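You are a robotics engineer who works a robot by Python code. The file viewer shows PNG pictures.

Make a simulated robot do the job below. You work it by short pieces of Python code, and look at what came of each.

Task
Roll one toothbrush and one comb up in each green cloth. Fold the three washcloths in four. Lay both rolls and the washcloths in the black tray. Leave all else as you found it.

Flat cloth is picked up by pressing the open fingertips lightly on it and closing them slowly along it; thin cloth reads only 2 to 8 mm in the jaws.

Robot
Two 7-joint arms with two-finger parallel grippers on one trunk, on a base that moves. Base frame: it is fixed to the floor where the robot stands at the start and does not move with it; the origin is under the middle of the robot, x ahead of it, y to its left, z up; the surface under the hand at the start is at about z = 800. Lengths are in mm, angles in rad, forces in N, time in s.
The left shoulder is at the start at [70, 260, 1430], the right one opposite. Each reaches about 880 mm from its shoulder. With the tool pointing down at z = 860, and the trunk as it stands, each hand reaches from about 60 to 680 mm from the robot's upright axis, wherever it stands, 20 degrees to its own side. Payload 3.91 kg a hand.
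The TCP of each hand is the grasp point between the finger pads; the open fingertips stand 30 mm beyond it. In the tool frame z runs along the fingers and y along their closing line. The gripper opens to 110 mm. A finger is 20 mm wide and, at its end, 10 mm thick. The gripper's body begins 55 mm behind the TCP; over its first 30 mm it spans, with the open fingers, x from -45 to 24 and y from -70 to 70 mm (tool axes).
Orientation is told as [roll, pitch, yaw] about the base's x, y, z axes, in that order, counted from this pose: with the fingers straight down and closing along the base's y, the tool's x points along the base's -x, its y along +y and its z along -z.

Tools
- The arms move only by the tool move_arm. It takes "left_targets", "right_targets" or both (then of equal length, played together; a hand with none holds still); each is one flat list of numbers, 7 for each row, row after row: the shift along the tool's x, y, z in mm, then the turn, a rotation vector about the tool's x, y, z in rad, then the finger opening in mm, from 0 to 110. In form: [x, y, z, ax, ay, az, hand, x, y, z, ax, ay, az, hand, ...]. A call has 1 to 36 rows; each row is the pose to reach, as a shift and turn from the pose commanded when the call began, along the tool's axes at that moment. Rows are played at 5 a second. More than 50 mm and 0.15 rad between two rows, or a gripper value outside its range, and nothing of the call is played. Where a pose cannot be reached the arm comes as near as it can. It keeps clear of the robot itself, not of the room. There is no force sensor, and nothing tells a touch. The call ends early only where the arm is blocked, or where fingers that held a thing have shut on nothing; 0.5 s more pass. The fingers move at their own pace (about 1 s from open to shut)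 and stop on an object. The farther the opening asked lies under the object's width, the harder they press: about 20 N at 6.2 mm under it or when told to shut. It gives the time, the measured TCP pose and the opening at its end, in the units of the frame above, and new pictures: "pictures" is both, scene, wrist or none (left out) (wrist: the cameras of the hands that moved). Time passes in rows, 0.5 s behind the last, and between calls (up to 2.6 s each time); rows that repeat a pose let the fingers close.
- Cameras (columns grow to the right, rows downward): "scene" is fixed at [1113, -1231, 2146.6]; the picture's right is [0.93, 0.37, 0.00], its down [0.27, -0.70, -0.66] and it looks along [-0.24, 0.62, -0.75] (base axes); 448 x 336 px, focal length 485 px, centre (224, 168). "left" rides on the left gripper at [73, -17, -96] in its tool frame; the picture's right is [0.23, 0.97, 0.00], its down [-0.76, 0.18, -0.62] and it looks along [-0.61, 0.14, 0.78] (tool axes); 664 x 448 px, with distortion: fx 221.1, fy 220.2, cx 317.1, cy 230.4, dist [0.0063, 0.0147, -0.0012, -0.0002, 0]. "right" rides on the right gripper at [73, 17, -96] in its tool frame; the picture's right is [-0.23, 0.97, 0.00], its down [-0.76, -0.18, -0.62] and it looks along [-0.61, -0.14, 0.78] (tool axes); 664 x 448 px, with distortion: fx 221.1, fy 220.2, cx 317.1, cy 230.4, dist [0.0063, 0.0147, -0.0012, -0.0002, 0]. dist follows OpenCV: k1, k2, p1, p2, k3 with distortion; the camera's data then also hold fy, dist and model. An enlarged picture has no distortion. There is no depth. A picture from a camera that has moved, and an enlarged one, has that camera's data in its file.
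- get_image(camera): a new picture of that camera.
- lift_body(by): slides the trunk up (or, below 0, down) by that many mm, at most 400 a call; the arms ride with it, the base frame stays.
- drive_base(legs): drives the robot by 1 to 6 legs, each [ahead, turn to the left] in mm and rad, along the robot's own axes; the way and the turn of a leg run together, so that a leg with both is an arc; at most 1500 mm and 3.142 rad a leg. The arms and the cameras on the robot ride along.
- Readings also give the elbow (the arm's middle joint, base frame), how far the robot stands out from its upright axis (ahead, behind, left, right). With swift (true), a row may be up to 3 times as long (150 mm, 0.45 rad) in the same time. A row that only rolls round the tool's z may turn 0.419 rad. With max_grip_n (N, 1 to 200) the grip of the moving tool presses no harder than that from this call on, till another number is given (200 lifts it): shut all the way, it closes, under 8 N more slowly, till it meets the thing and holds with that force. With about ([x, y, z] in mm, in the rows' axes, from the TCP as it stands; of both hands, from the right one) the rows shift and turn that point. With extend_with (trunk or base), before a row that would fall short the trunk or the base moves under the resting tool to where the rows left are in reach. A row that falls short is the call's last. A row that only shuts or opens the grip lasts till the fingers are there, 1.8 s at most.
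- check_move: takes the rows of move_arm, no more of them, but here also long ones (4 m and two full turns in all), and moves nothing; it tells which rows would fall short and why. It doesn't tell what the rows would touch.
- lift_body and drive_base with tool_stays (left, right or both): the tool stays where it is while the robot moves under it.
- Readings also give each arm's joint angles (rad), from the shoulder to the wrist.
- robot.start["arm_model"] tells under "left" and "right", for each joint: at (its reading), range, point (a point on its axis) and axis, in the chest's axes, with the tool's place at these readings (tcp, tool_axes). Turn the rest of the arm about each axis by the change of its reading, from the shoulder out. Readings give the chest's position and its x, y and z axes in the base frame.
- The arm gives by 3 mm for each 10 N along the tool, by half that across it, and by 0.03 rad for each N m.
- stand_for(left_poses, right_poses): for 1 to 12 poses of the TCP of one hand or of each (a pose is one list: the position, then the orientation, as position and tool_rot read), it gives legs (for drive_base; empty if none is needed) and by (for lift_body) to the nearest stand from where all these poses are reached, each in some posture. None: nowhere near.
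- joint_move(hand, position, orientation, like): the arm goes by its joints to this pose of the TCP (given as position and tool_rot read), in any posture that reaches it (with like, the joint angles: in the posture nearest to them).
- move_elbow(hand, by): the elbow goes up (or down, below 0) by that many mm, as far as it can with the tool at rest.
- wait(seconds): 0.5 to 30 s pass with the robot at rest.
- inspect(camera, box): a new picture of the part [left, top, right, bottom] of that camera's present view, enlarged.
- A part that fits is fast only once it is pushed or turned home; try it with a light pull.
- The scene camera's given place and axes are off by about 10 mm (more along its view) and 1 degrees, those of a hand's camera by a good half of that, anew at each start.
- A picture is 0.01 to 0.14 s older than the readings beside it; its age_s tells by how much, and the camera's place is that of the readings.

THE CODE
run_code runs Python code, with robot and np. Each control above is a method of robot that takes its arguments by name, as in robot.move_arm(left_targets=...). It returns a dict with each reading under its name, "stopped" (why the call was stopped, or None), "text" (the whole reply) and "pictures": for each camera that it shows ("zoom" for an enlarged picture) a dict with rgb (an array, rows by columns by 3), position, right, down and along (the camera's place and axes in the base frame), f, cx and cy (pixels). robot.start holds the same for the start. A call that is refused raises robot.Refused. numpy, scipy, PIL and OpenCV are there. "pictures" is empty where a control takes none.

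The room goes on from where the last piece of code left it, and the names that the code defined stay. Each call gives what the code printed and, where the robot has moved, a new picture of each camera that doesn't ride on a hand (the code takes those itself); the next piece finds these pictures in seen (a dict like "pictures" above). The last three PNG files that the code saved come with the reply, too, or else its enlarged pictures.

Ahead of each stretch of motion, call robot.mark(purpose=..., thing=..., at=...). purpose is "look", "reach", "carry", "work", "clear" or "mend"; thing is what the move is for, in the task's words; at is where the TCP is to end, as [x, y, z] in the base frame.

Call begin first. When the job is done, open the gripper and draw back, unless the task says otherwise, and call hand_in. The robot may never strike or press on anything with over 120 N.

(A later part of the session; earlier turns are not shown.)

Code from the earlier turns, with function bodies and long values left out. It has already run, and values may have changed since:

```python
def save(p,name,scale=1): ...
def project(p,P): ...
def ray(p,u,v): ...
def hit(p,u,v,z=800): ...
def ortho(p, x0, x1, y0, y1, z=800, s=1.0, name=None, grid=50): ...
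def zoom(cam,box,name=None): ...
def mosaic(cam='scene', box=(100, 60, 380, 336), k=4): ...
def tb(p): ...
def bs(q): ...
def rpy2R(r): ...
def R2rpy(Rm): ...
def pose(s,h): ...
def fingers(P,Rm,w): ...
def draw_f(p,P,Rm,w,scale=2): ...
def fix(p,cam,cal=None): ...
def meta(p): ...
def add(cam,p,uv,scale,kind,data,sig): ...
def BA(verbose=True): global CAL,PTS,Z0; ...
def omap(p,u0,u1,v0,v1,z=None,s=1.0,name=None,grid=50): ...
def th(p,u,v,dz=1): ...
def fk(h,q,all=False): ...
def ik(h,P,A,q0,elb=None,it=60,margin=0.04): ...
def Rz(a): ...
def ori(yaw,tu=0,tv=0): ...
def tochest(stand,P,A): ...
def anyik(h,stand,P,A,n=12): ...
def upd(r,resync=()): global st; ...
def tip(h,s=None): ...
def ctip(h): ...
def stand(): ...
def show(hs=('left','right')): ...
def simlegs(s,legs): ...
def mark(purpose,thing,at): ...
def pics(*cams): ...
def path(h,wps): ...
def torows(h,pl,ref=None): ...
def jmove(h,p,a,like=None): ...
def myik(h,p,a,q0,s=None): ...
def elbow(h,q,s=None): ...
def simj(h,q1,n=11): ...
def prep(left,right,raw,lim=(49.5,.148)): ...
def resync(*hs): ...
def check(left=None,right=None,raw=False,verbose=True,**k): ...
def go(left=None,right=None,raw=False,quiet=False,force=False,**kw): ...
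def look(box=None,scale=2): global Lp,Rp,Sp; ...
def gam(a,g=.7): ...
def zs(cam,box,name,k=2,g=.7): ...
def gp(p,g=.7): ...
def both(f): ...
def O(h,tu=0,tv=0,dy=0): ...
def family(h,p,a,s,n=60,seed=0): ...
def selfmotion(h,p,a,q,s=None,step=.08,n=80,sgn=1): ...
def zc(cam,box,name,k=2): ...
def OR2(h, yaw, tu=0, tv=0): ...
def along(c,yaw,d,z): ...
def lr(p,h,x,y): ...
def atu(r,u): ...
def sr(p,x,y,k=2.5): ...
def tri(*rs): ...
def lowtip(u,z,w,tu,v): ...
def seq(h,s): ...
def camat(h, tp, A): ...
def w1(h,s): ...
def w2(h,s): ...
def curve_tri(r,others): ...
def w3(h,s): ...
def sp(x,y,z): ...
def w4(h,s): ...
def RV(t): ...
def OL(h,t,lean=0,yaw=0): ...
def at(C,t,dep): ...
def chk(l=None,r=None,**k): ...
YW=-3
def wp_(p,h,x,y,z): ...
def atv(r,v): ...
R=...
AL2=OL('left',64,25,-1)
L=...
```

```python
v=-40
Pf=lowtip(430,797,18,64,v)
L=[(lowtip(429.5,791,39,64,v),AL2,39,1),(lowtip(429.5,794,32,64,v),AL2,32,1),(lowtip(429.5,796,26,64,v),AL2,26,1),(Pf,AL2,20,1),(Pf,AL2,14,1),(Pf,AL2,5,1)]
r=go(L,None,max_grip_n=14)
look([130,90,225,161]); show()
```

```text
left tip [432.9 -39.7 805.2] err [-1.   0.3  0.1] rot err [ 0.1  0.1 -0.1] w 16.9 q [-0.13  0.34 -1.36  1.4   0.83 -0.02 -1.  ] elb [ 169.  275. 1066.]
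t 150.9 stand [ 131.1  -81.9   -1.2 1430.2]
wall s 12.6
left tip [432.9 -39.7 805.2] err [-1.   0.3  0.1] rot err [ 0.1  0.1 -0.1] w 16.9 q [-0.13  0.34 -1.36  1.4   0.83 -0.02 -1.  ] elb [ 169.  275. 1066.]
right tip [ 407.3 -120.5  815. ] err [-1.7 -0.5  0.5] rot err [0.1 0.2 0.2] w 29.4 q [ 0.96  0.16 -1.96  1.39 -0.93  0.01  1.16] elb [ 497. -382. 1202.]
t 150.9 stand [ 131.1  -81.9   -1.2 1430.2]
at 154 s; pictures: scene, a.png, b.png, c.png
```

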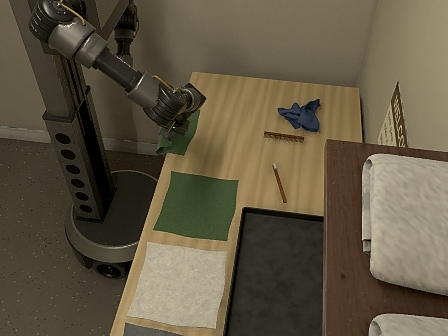

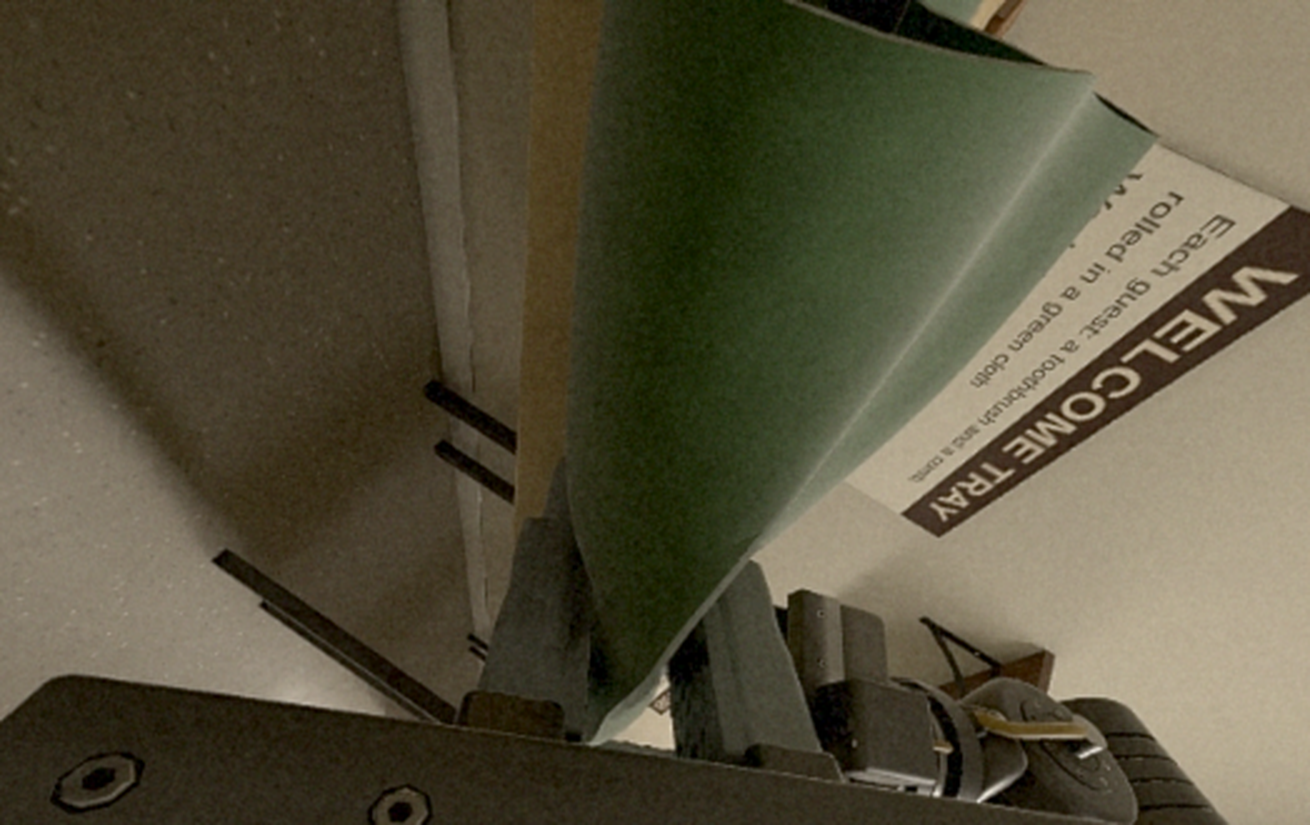

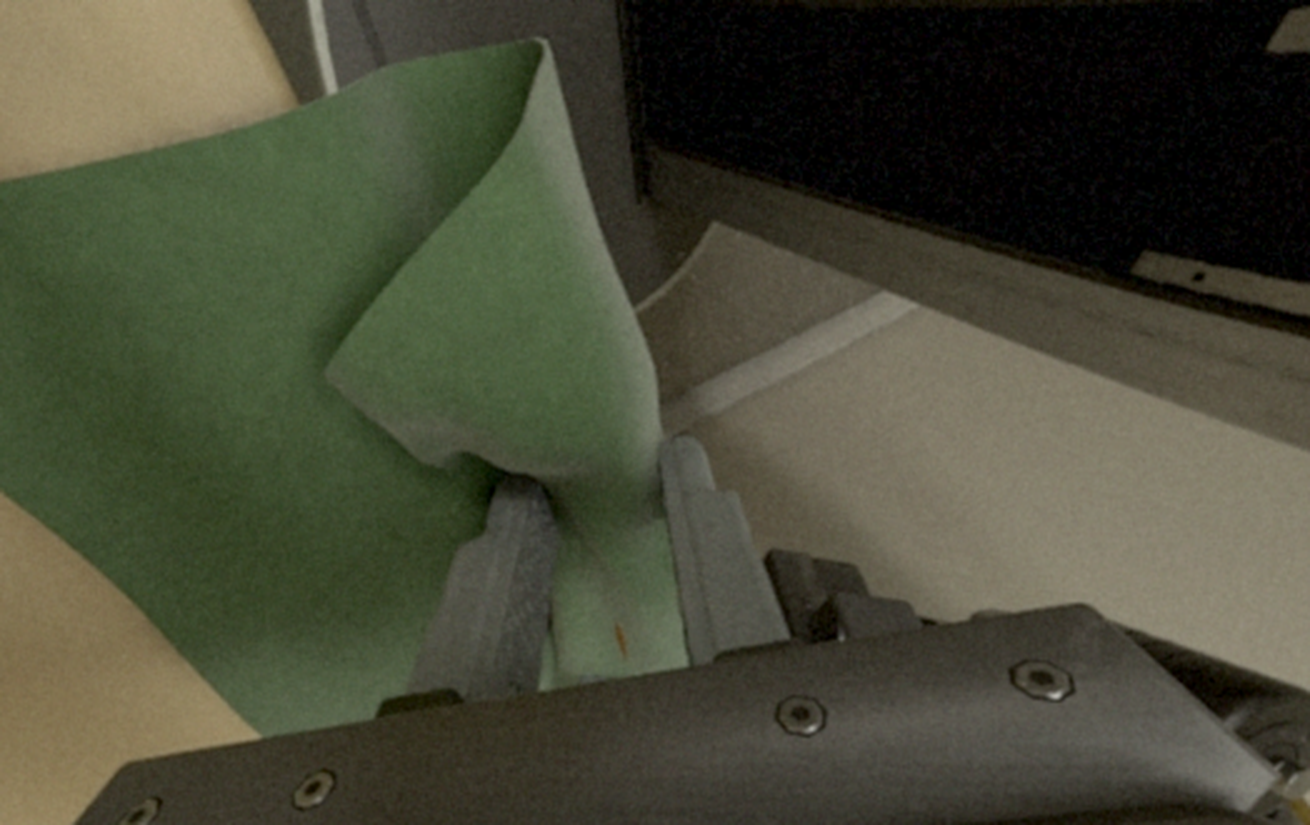

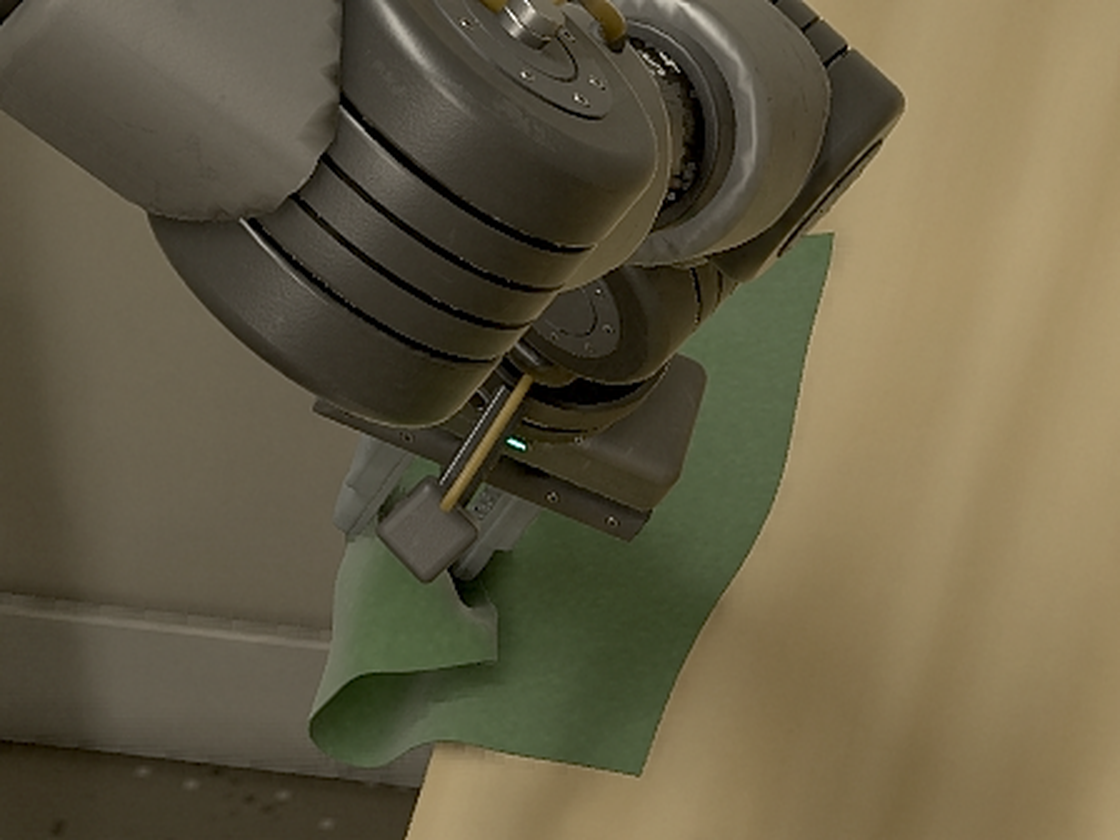

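```python
zs('right',[270,200,370,280],'a.png',1,0.7)
zs('left',[330,0,560,155],'b.png',1,0.5)
for t1 in (-26,):
    L=[(at((470,-40,842),50,18),OL('left',50,25,-1),5,3),(at((500,-40,846),10,18),OL('left',10,25,-1),5,5),(at((500,-40,846),-20,18),OL('left',-20,25,-1),5,4),(at((500,-40,846),-45,18),OL('left',-45,25,-1),5,3)]
    R=[((425,-135,865),OL('right',-15,20,0),50,3),((430,-135,880),OL('right',20,25,0),50,5),((440,-125,870),OL('right',45,25,0),50,4),((450,-120,860),OL('right',62,25,0),50,3)]
    print(chk(L,R))
```

```text
(True, '17 rows: every row is in reach')
at 158 s; pictures: scene, a.png, b.png
```

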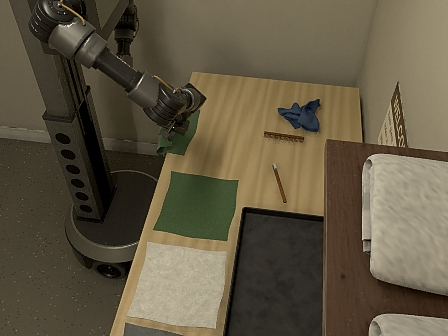

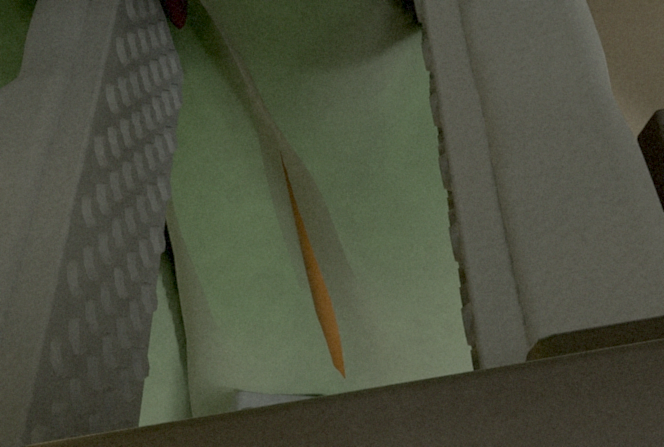

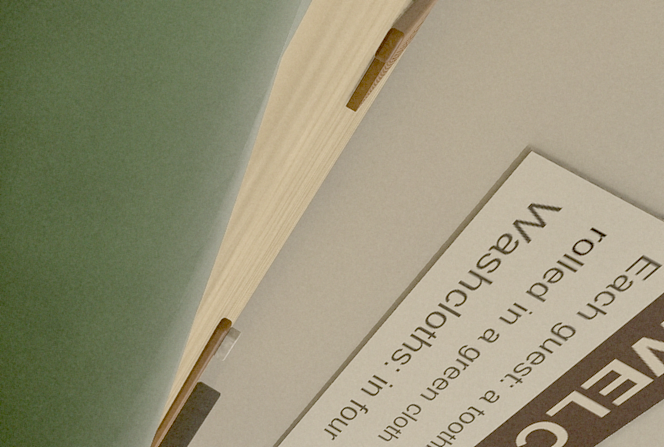

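```python
def Lw(C,t,n,w=5,dep=24,ln=25,yw=-1): return (at(C,t,dep),OL('left',t,ln,yw),w,n)
P0=ctip('left'); print(P0)
L=[(P0,AL2,5,2),(P0,AL2,5,2),Lw((420,-40,828),58,2),Lw((450,-40,843),30,3),Lw((478,-40,849),-8,4),Lw((490,-40,850),-42,4)]
R=[((404,-121,820),OL('right',-26,15,3),44,2),((421,-132,862),OL('right',-22,16,3),52,2),((424,-138,888),OL('right',-8,20,2),56,2),((424,-136,896),OL('right',16,24,0),60,3),((430,-128,892),OL('right',36,25,-1),62,4),((448,-120,886),OL('right',48,25,-1),62,4)]
mark('work','green cloth',L[-1][0])
r=go(L,R)
look([140,90,235,161])
```

```text
(array([433.95, -40.  , 805.09]), array([[ 0.4 ,  0.44,  0.81],
       [ 0.9 , -0.01, -0.44],
       [-0.19,  0.9 , -0.4 ]]))
Traceback (most recent call last):
  File "code105", line 6, in <module>
    r=go(L,R)
  File "code25", line 14, in go
    pls,n=prep(left,right,raw,lim=(149,.44) if kw.get('swift') else (49.5,.148))
          ~~~~^^^^^^^^^^^^^^^^^^^^^^^^^^^^^^^^^^^^^^^^^^^^^^^^^^^^^^^^^^^^^^^^^^
  File "code23", line 9, in prep
    pls={h:path(h,w) for h,w in W.items()}; bad=None
           ~~~~^^^^^
  File "code13", line 6, in path
    Ps=np.array([p0]+[np.array(w[0],float) for w in wps])
                      ~~~~~~~~^^^^^^^^^^^^
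ValueError: setting an array element with a sequence. The requested array has an inhomogeneous shape after 2 dimensions. The detected shape was (2, 3) + inhomogeneous part.
at 158 s; pictures: none, as the robot has not moved
```

```python
P0=ctip('left')[0]
L=[(P0,AL2,5,2),(P0,AL2,5,2),Lw((420,-40,828),58,2),Lw((450,-40,843),30,3),Lw((478,-40,849),-8,4),Lw((490,-40,850),-42,4)]
r=go(L,R)
look([140,90,235,161])
```

```text
left tip [474.5 -39.7 832.1] err [ 0.6  0.3 -0. ] rot err [ 0.1 -0.1 -0.1] w 16.9 q [ 0.8   0.06 -1.34  0.6  -1.45  0.17  0.54] elb [ 485.  164. 1172.]
right tip [ 446.9 -119.6  886.1] err [-1.1  0.4  0.1] rot err [-0.2  0.   0.1] w 60.1 q [ 0.4   0.41 -2.05  1.88  1.2  -0.77 -0.86] elb [ 319. -471. 1095.]
t 166.5 stand [ 131.5  -81.4   -1.2 1430.8]
wall s 29.4
at 169 s; pictures: scene, a.png, b.png, c.png
```

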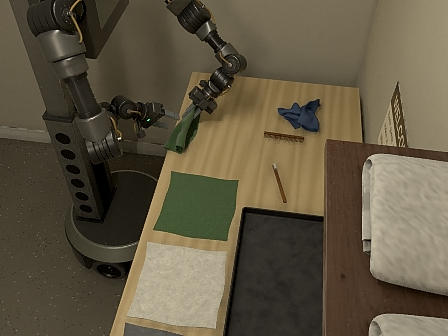

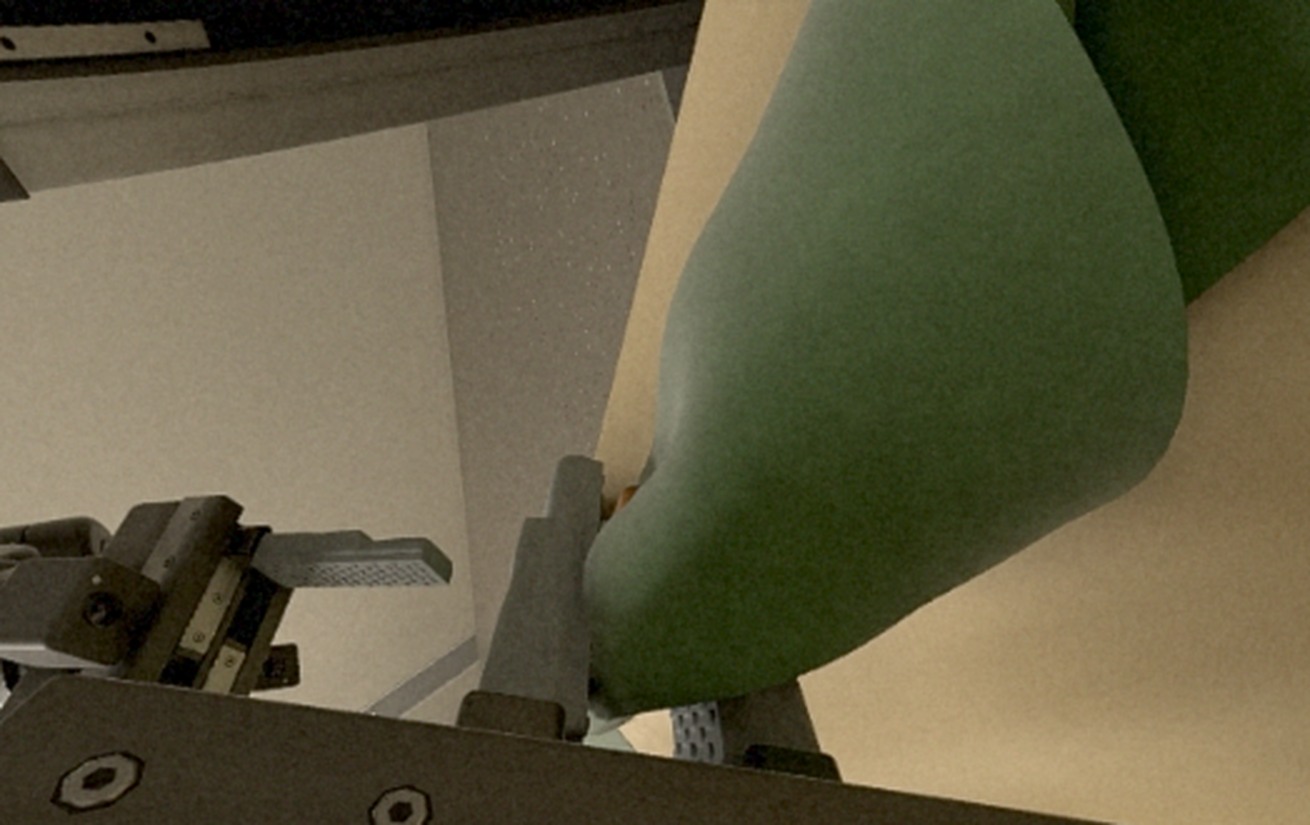

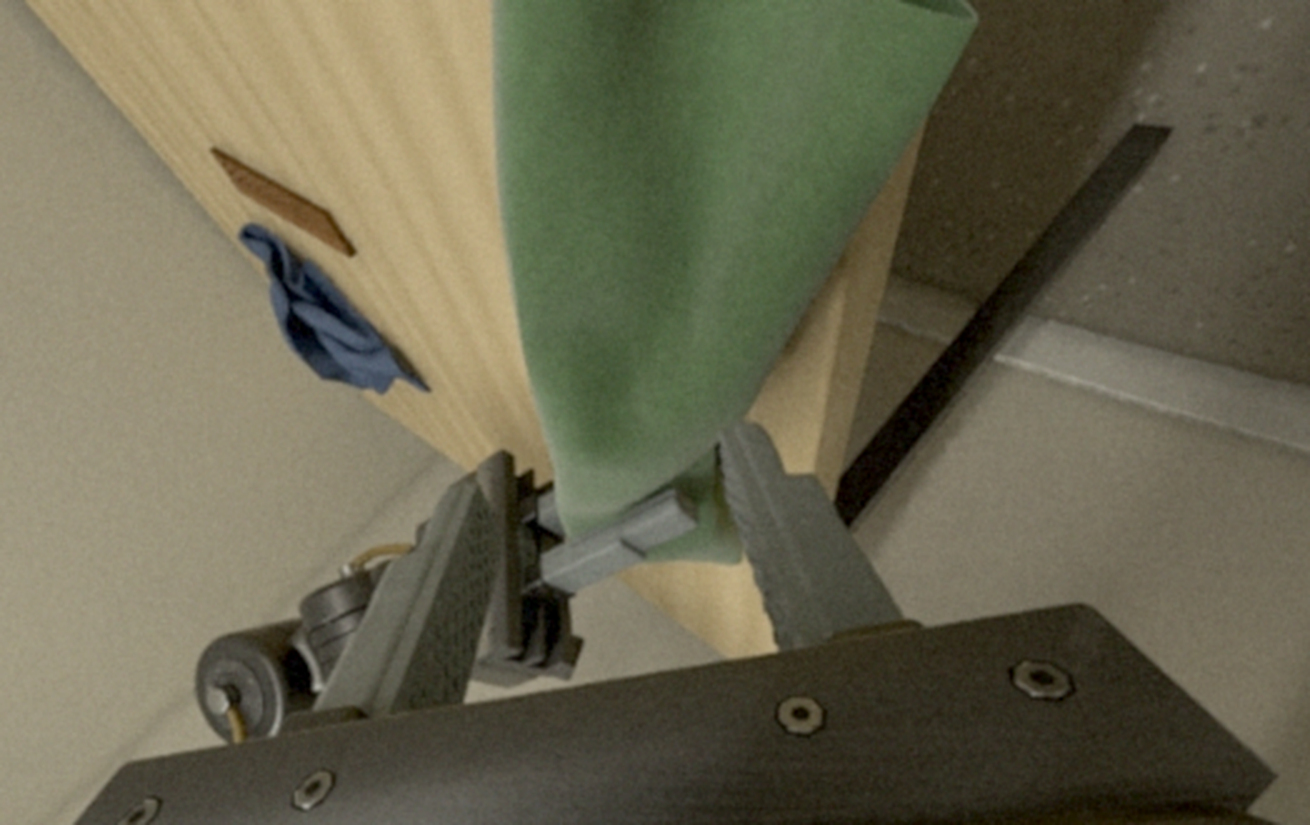

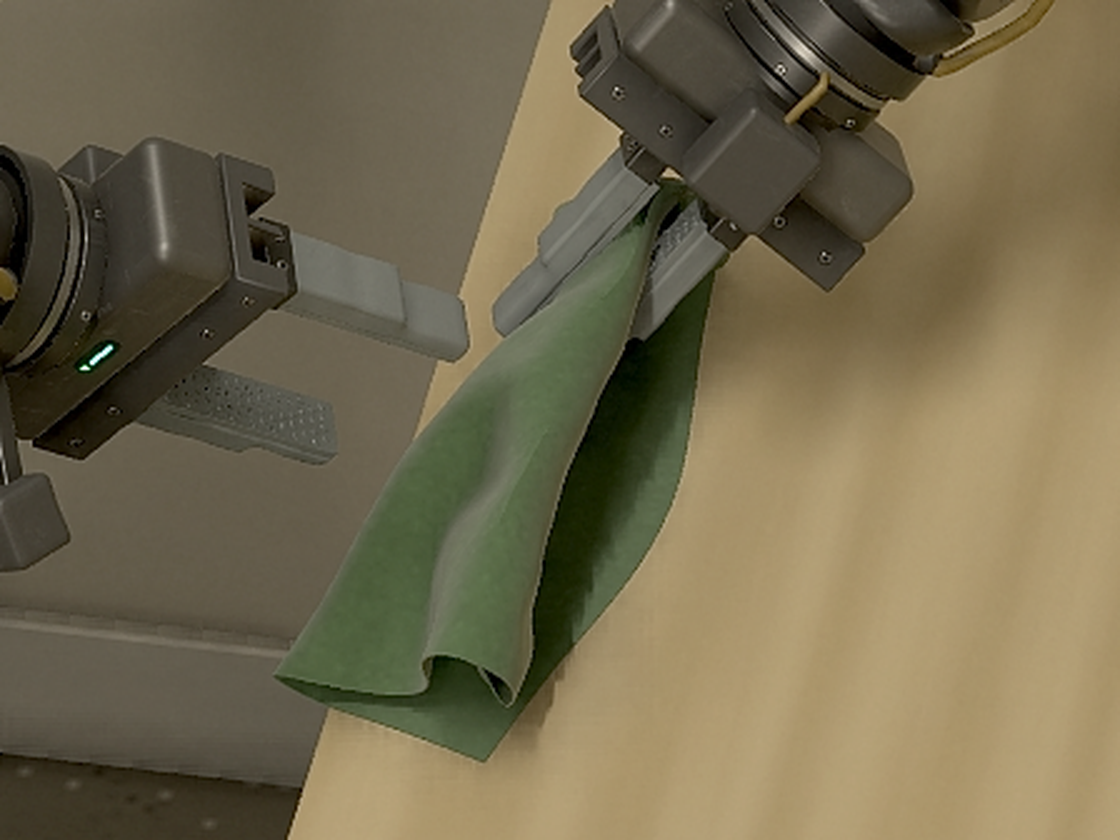

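```python
zs('left',[280,160,360,230],'a.png',1,0.7)
Rp=pics('right')['right'] if False else Rp
save(gp(Rp),'b.png',2)
zs('scene',[158,115,208,160],'c.png',2,0.6)
```

```text
at 174 s; pictures: a.png, b.png, c.png
```

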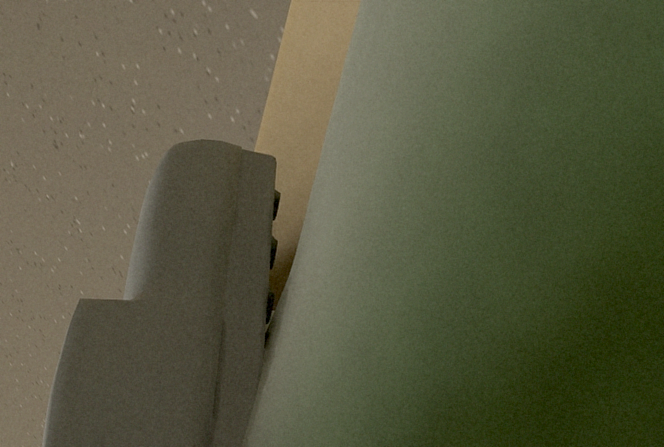

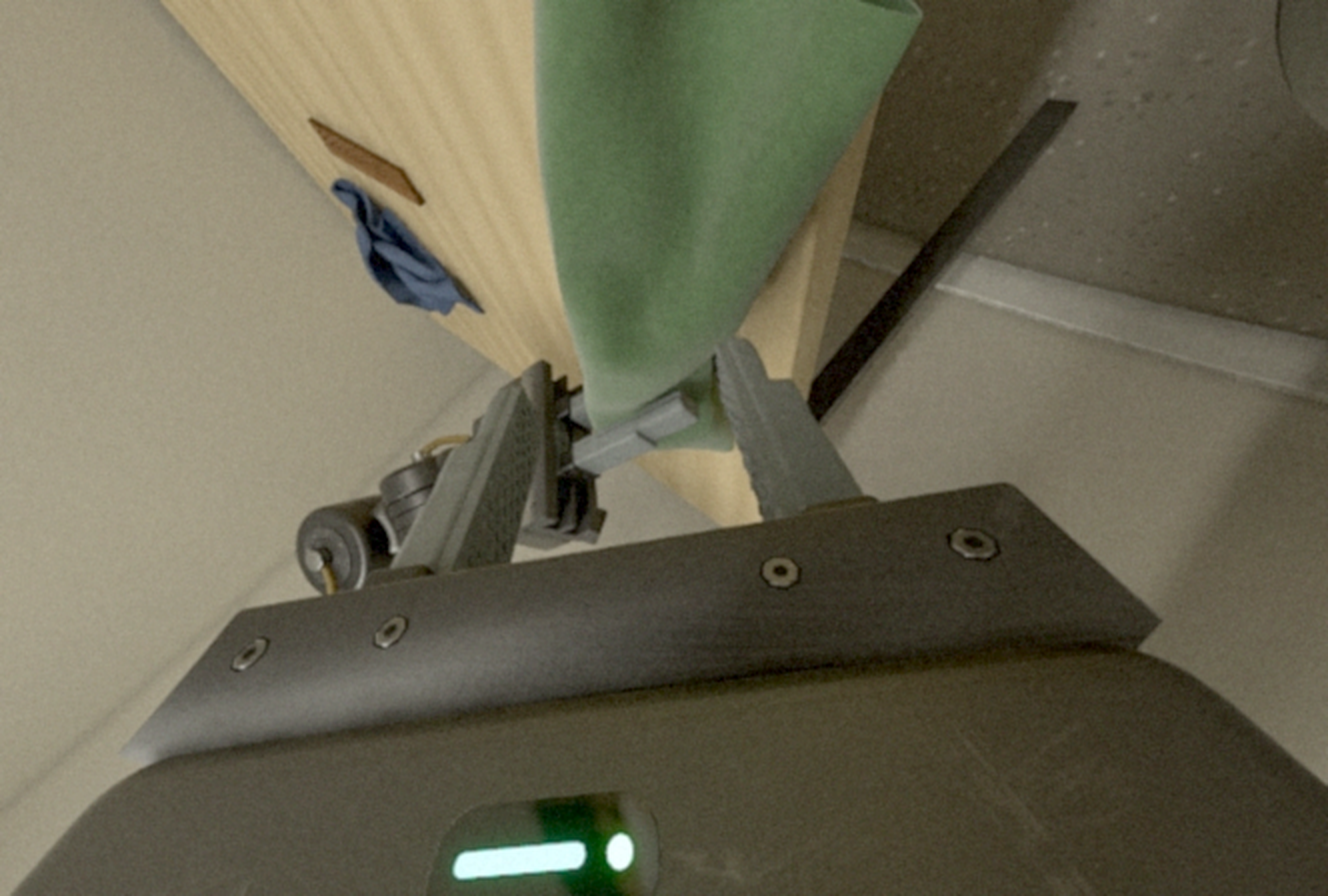

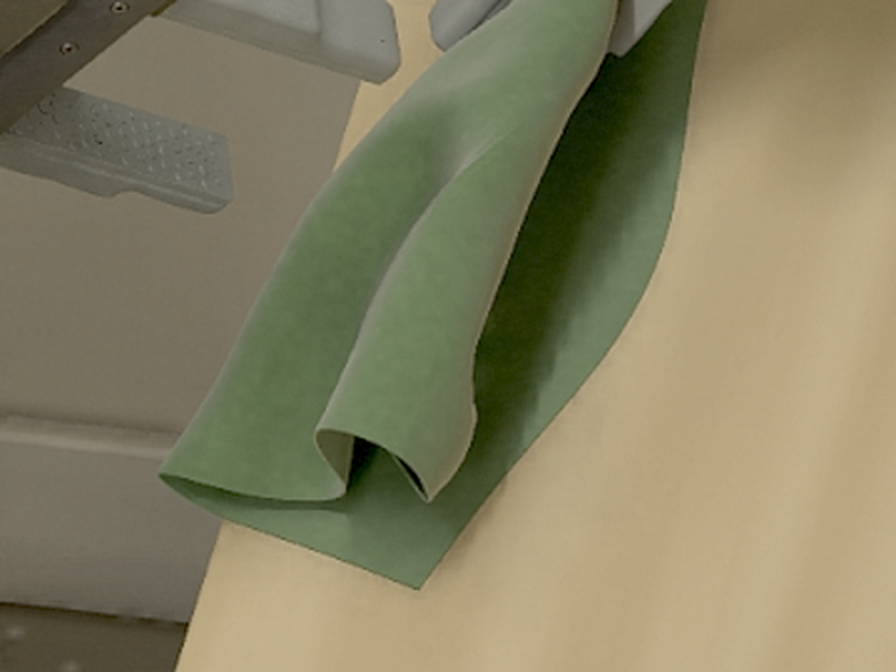

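```python
look([140,90,235,161])
save(gp(Lp),'a.png',2); save(gp(Rp),'b.png',2)
```

```text
at 179 s; pictures: c.png, a.png, b.png
```

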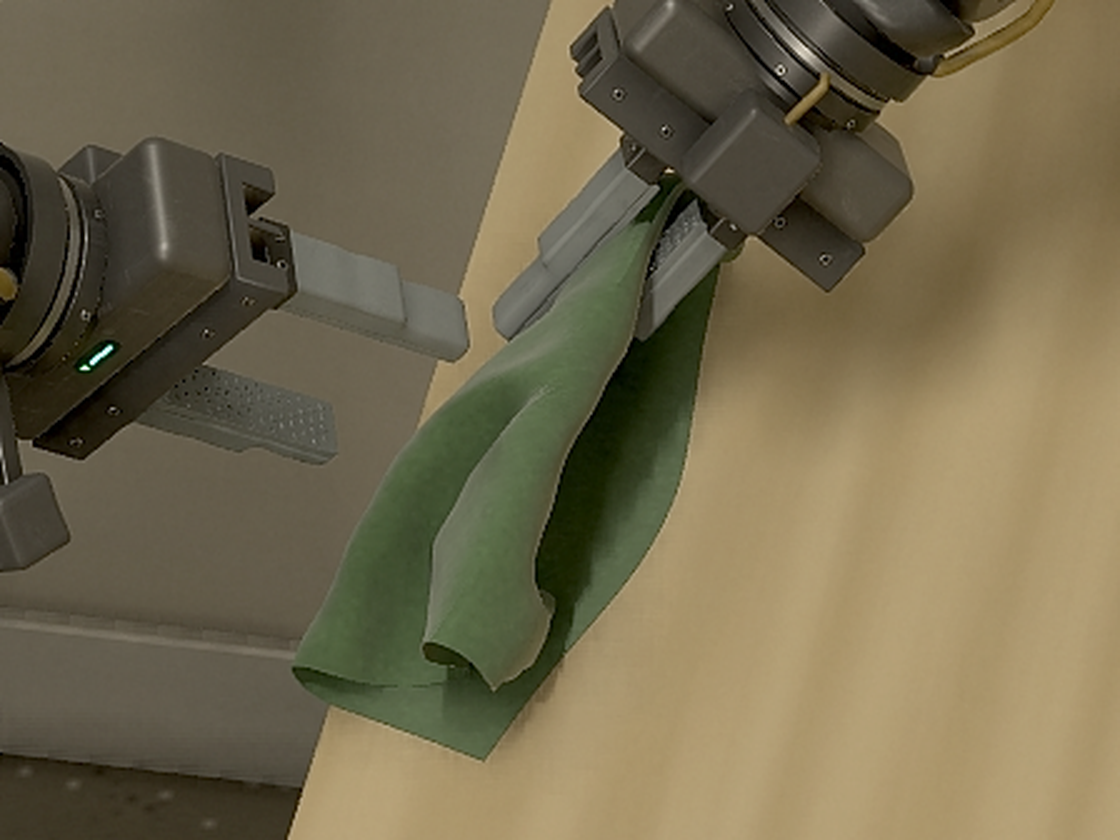

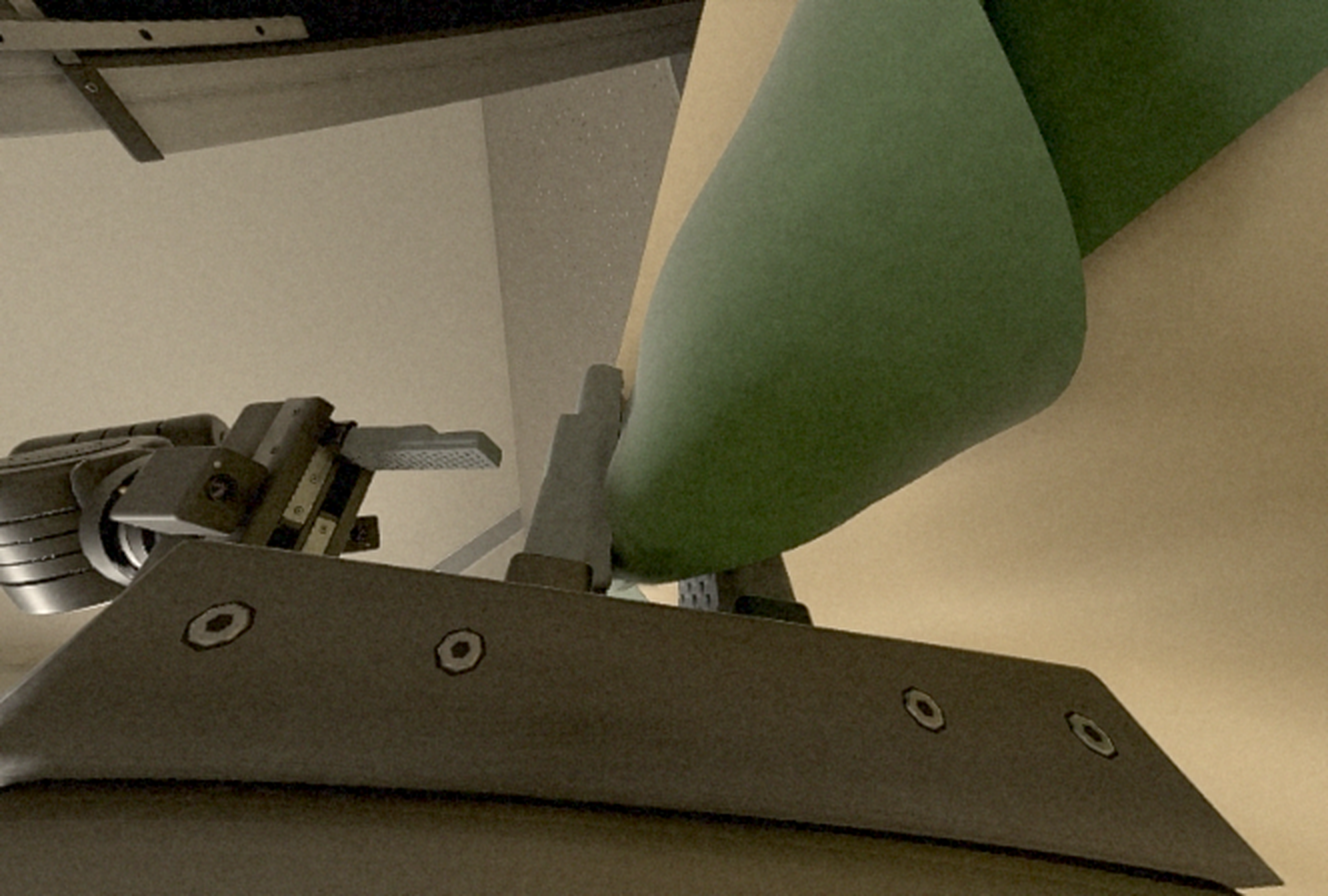

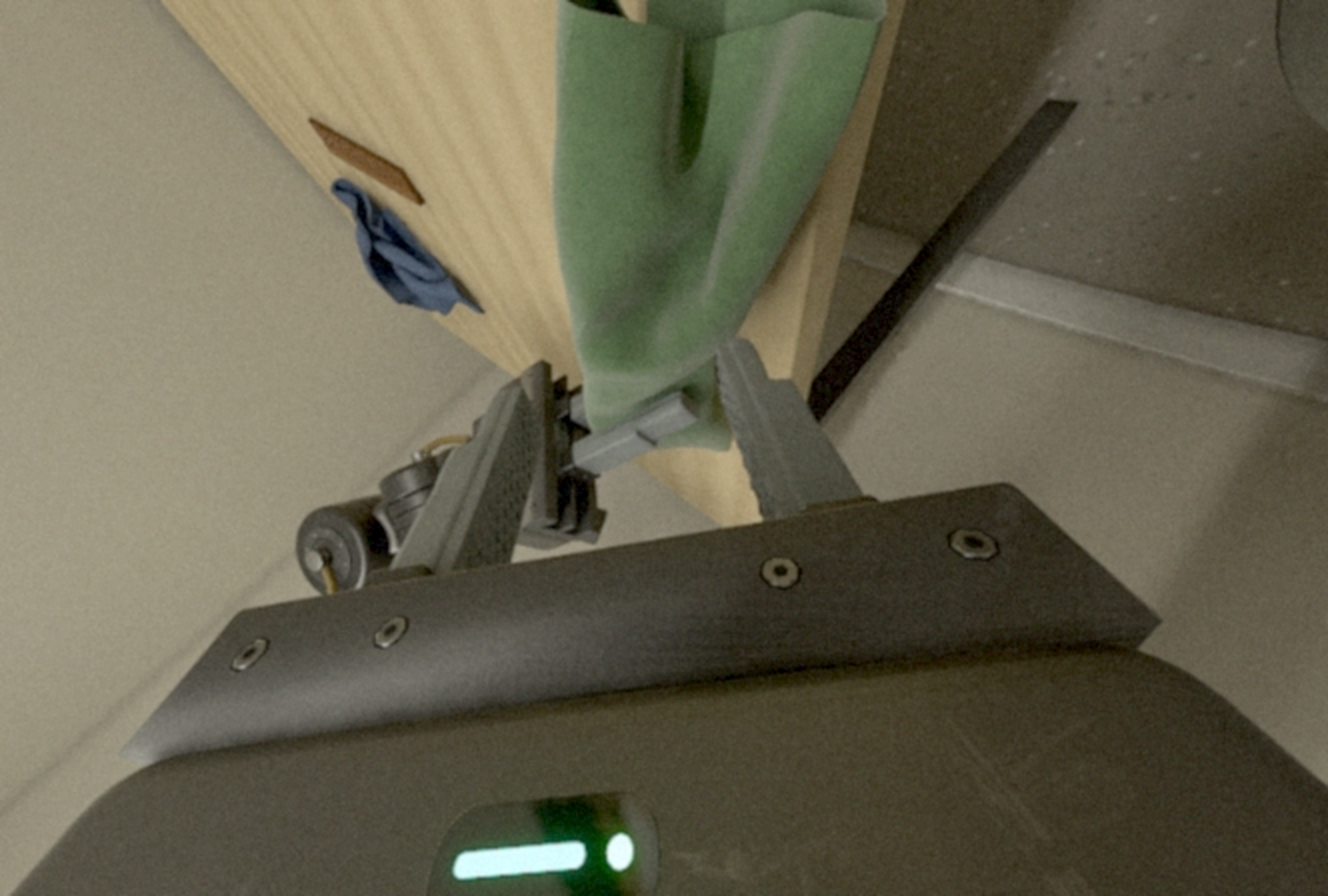

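```python
L=[Lw((492,-40,880),-42,2),Lw((505,-40,908),-42,2)]
R=[((446,-120,916),OL('right',48,25,-1),62,2),((458,-120,940),OL('right',48,25,-1),62,2)]
mark('work','green cloth',L[-1][0])
r=go(L,R)
look([140,85,235,156])
```

```text
left tip [488.6 -39.6 890.1] err [-0.4  0.4 -0. ] rot err [ 0.2 -0.1 -0.1] w 16.4 q [ 0.91  0.2  -1.46  1.01 -1.39  0.28  0.86] elb [ 507.  217. 1201.]
right tip [ 457.  -119.9  940.6] err [-1.   0.1  0.6] rot err [-0.2  0.   0.1] w 60.1 q [ 0.3   0.44 -1.83  2.09  1.2  -0.83 -1.14] elb [ 289. -481. 1089.]
t 181.1 stand [ 131.6  -81.7   -1.2 1429.8]
wall s 10.8
at 184 s; pictures: scene, a.png, b.png, c.png
```

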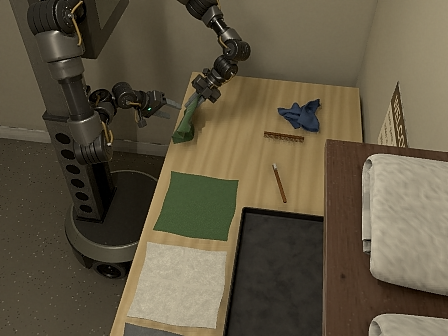

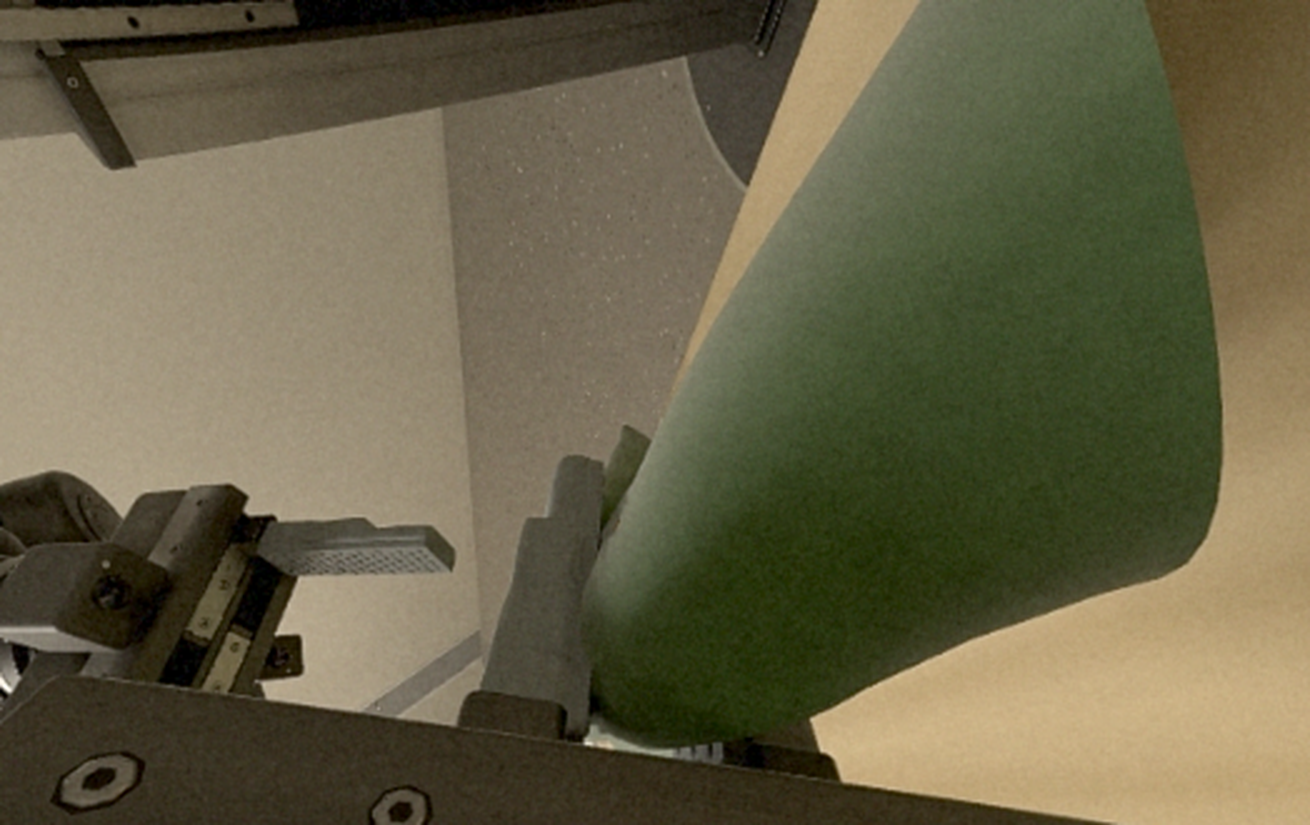

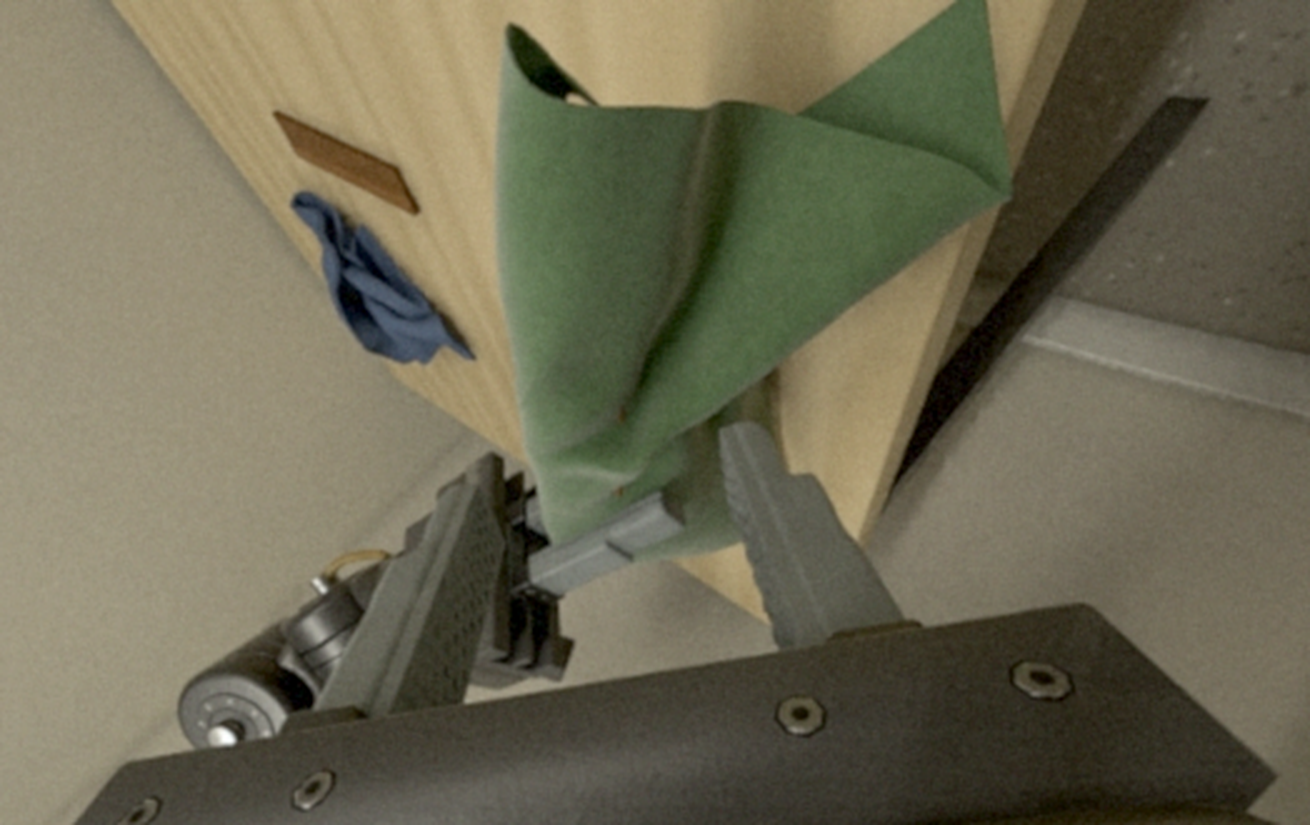

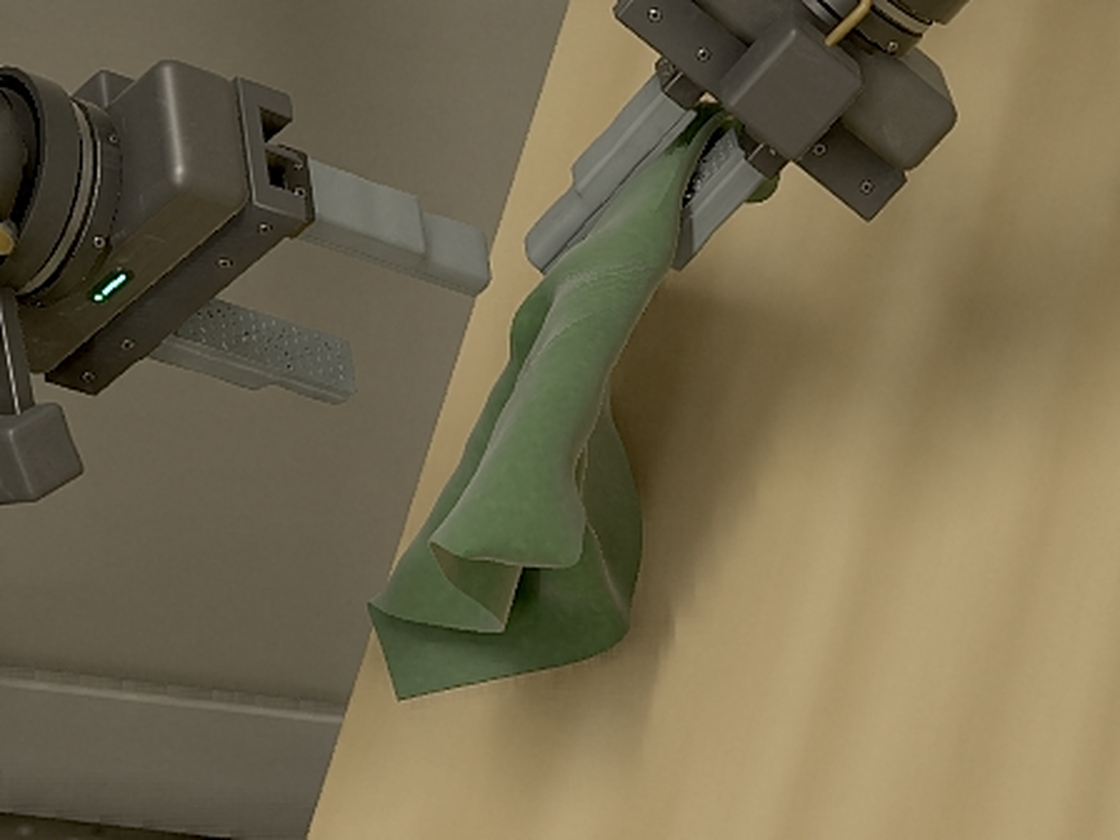

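```python
for a,b in [((510,25),(578,562)),((510,25),(432,545)),((720,102),(432,545)),((720,102),(505,630)),((570,100),(432,545)),((1008,195),(370,603)),((982,-8),(400,700))]:
    print(a,b,tri(lr(Rp,'right',*a),sr(Sp,*b)))
SEf=[sr(Sp,*p) for p in [(582,555),(575,470),(610,370),(660,275),(685,200)]]
for p in [(500,100),(498,250),(512,350),(530,450),(548,520)]: print('front/top',p,curve_tri(lr(Rp,'right',*p),SEf))
SEr=[sr(Sp,*p) for p in [(432,545),(475,470),(520,380),(555,290),(590,230)]]
for p in [(712,110),(690,260),(645,350),(622,415),(618,490)]: print('ridge',p,curve_tri(lr(Rp,'right',*p),SEr))
look([140,85,235,156])
```

```text
(510, 25) (578, 562) (array([ 517.4, -178.7,  889.1]), [6.4, 6.4])
(510, 25) (432, 545) (array([ 477.4, -196.4,  914.1]), [1.3, 1.3])
(720, 102) (432, 545) (array([ 467.3, -167.9,  880.2]), [5.7, 5.7])
(720, 102) (505, 630) (array([ 489.8, -155.9,  843.9]), [2.1, 2.1])
(570, 100) (432, 545) (array([ 475.2, -185.4,  906. ]), [0.7, 0.7])
(1008, 195) (370, 603) (array([ 429.3, -113.4,  798.9]), [4.0, 4.0])
(982, -8) (400, 700) (array([ 450.1, -156.7,  801.5]), [1.9, 1.9])
front/top (500, 100) (array([ 519.3, -171.7,  892.4]), [1.3, 1.3])
front/top (498, 250) (array([ 514.3, -148.9,  910.6]), [0.4, 0.4])
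front/top (512, 350) (array([ 517.7, -120.3,  917.8]), [0.1, 0.1])
front/top (530, 450) (array([527. , -73.2, 924.8]), [0.1, 0.1])
front/top (548, 520) (array([528.1, -35.6, 931.2]), [3.4, 3.4])
ridge (712, 110) (array([ 467.8, -167.8,  881.2]), [4.8, 4.8])
ridge (690, 260) (array([ 472.5, -140.4,  882.3]), [0.2, 0.2])
ridge (645, 350) (array([ 481.7, -118. ,  895.7]), [0.1, 0.1])
ridge (622, 415) (array([487.7, -97.3, 905.8]), [0.3, 0.3])
ridge (618, 490) (array([494.3, -58. , 913.4]), [0.0, 0.0])
at 189 s; pictures: a.png, b.png, c.png
```

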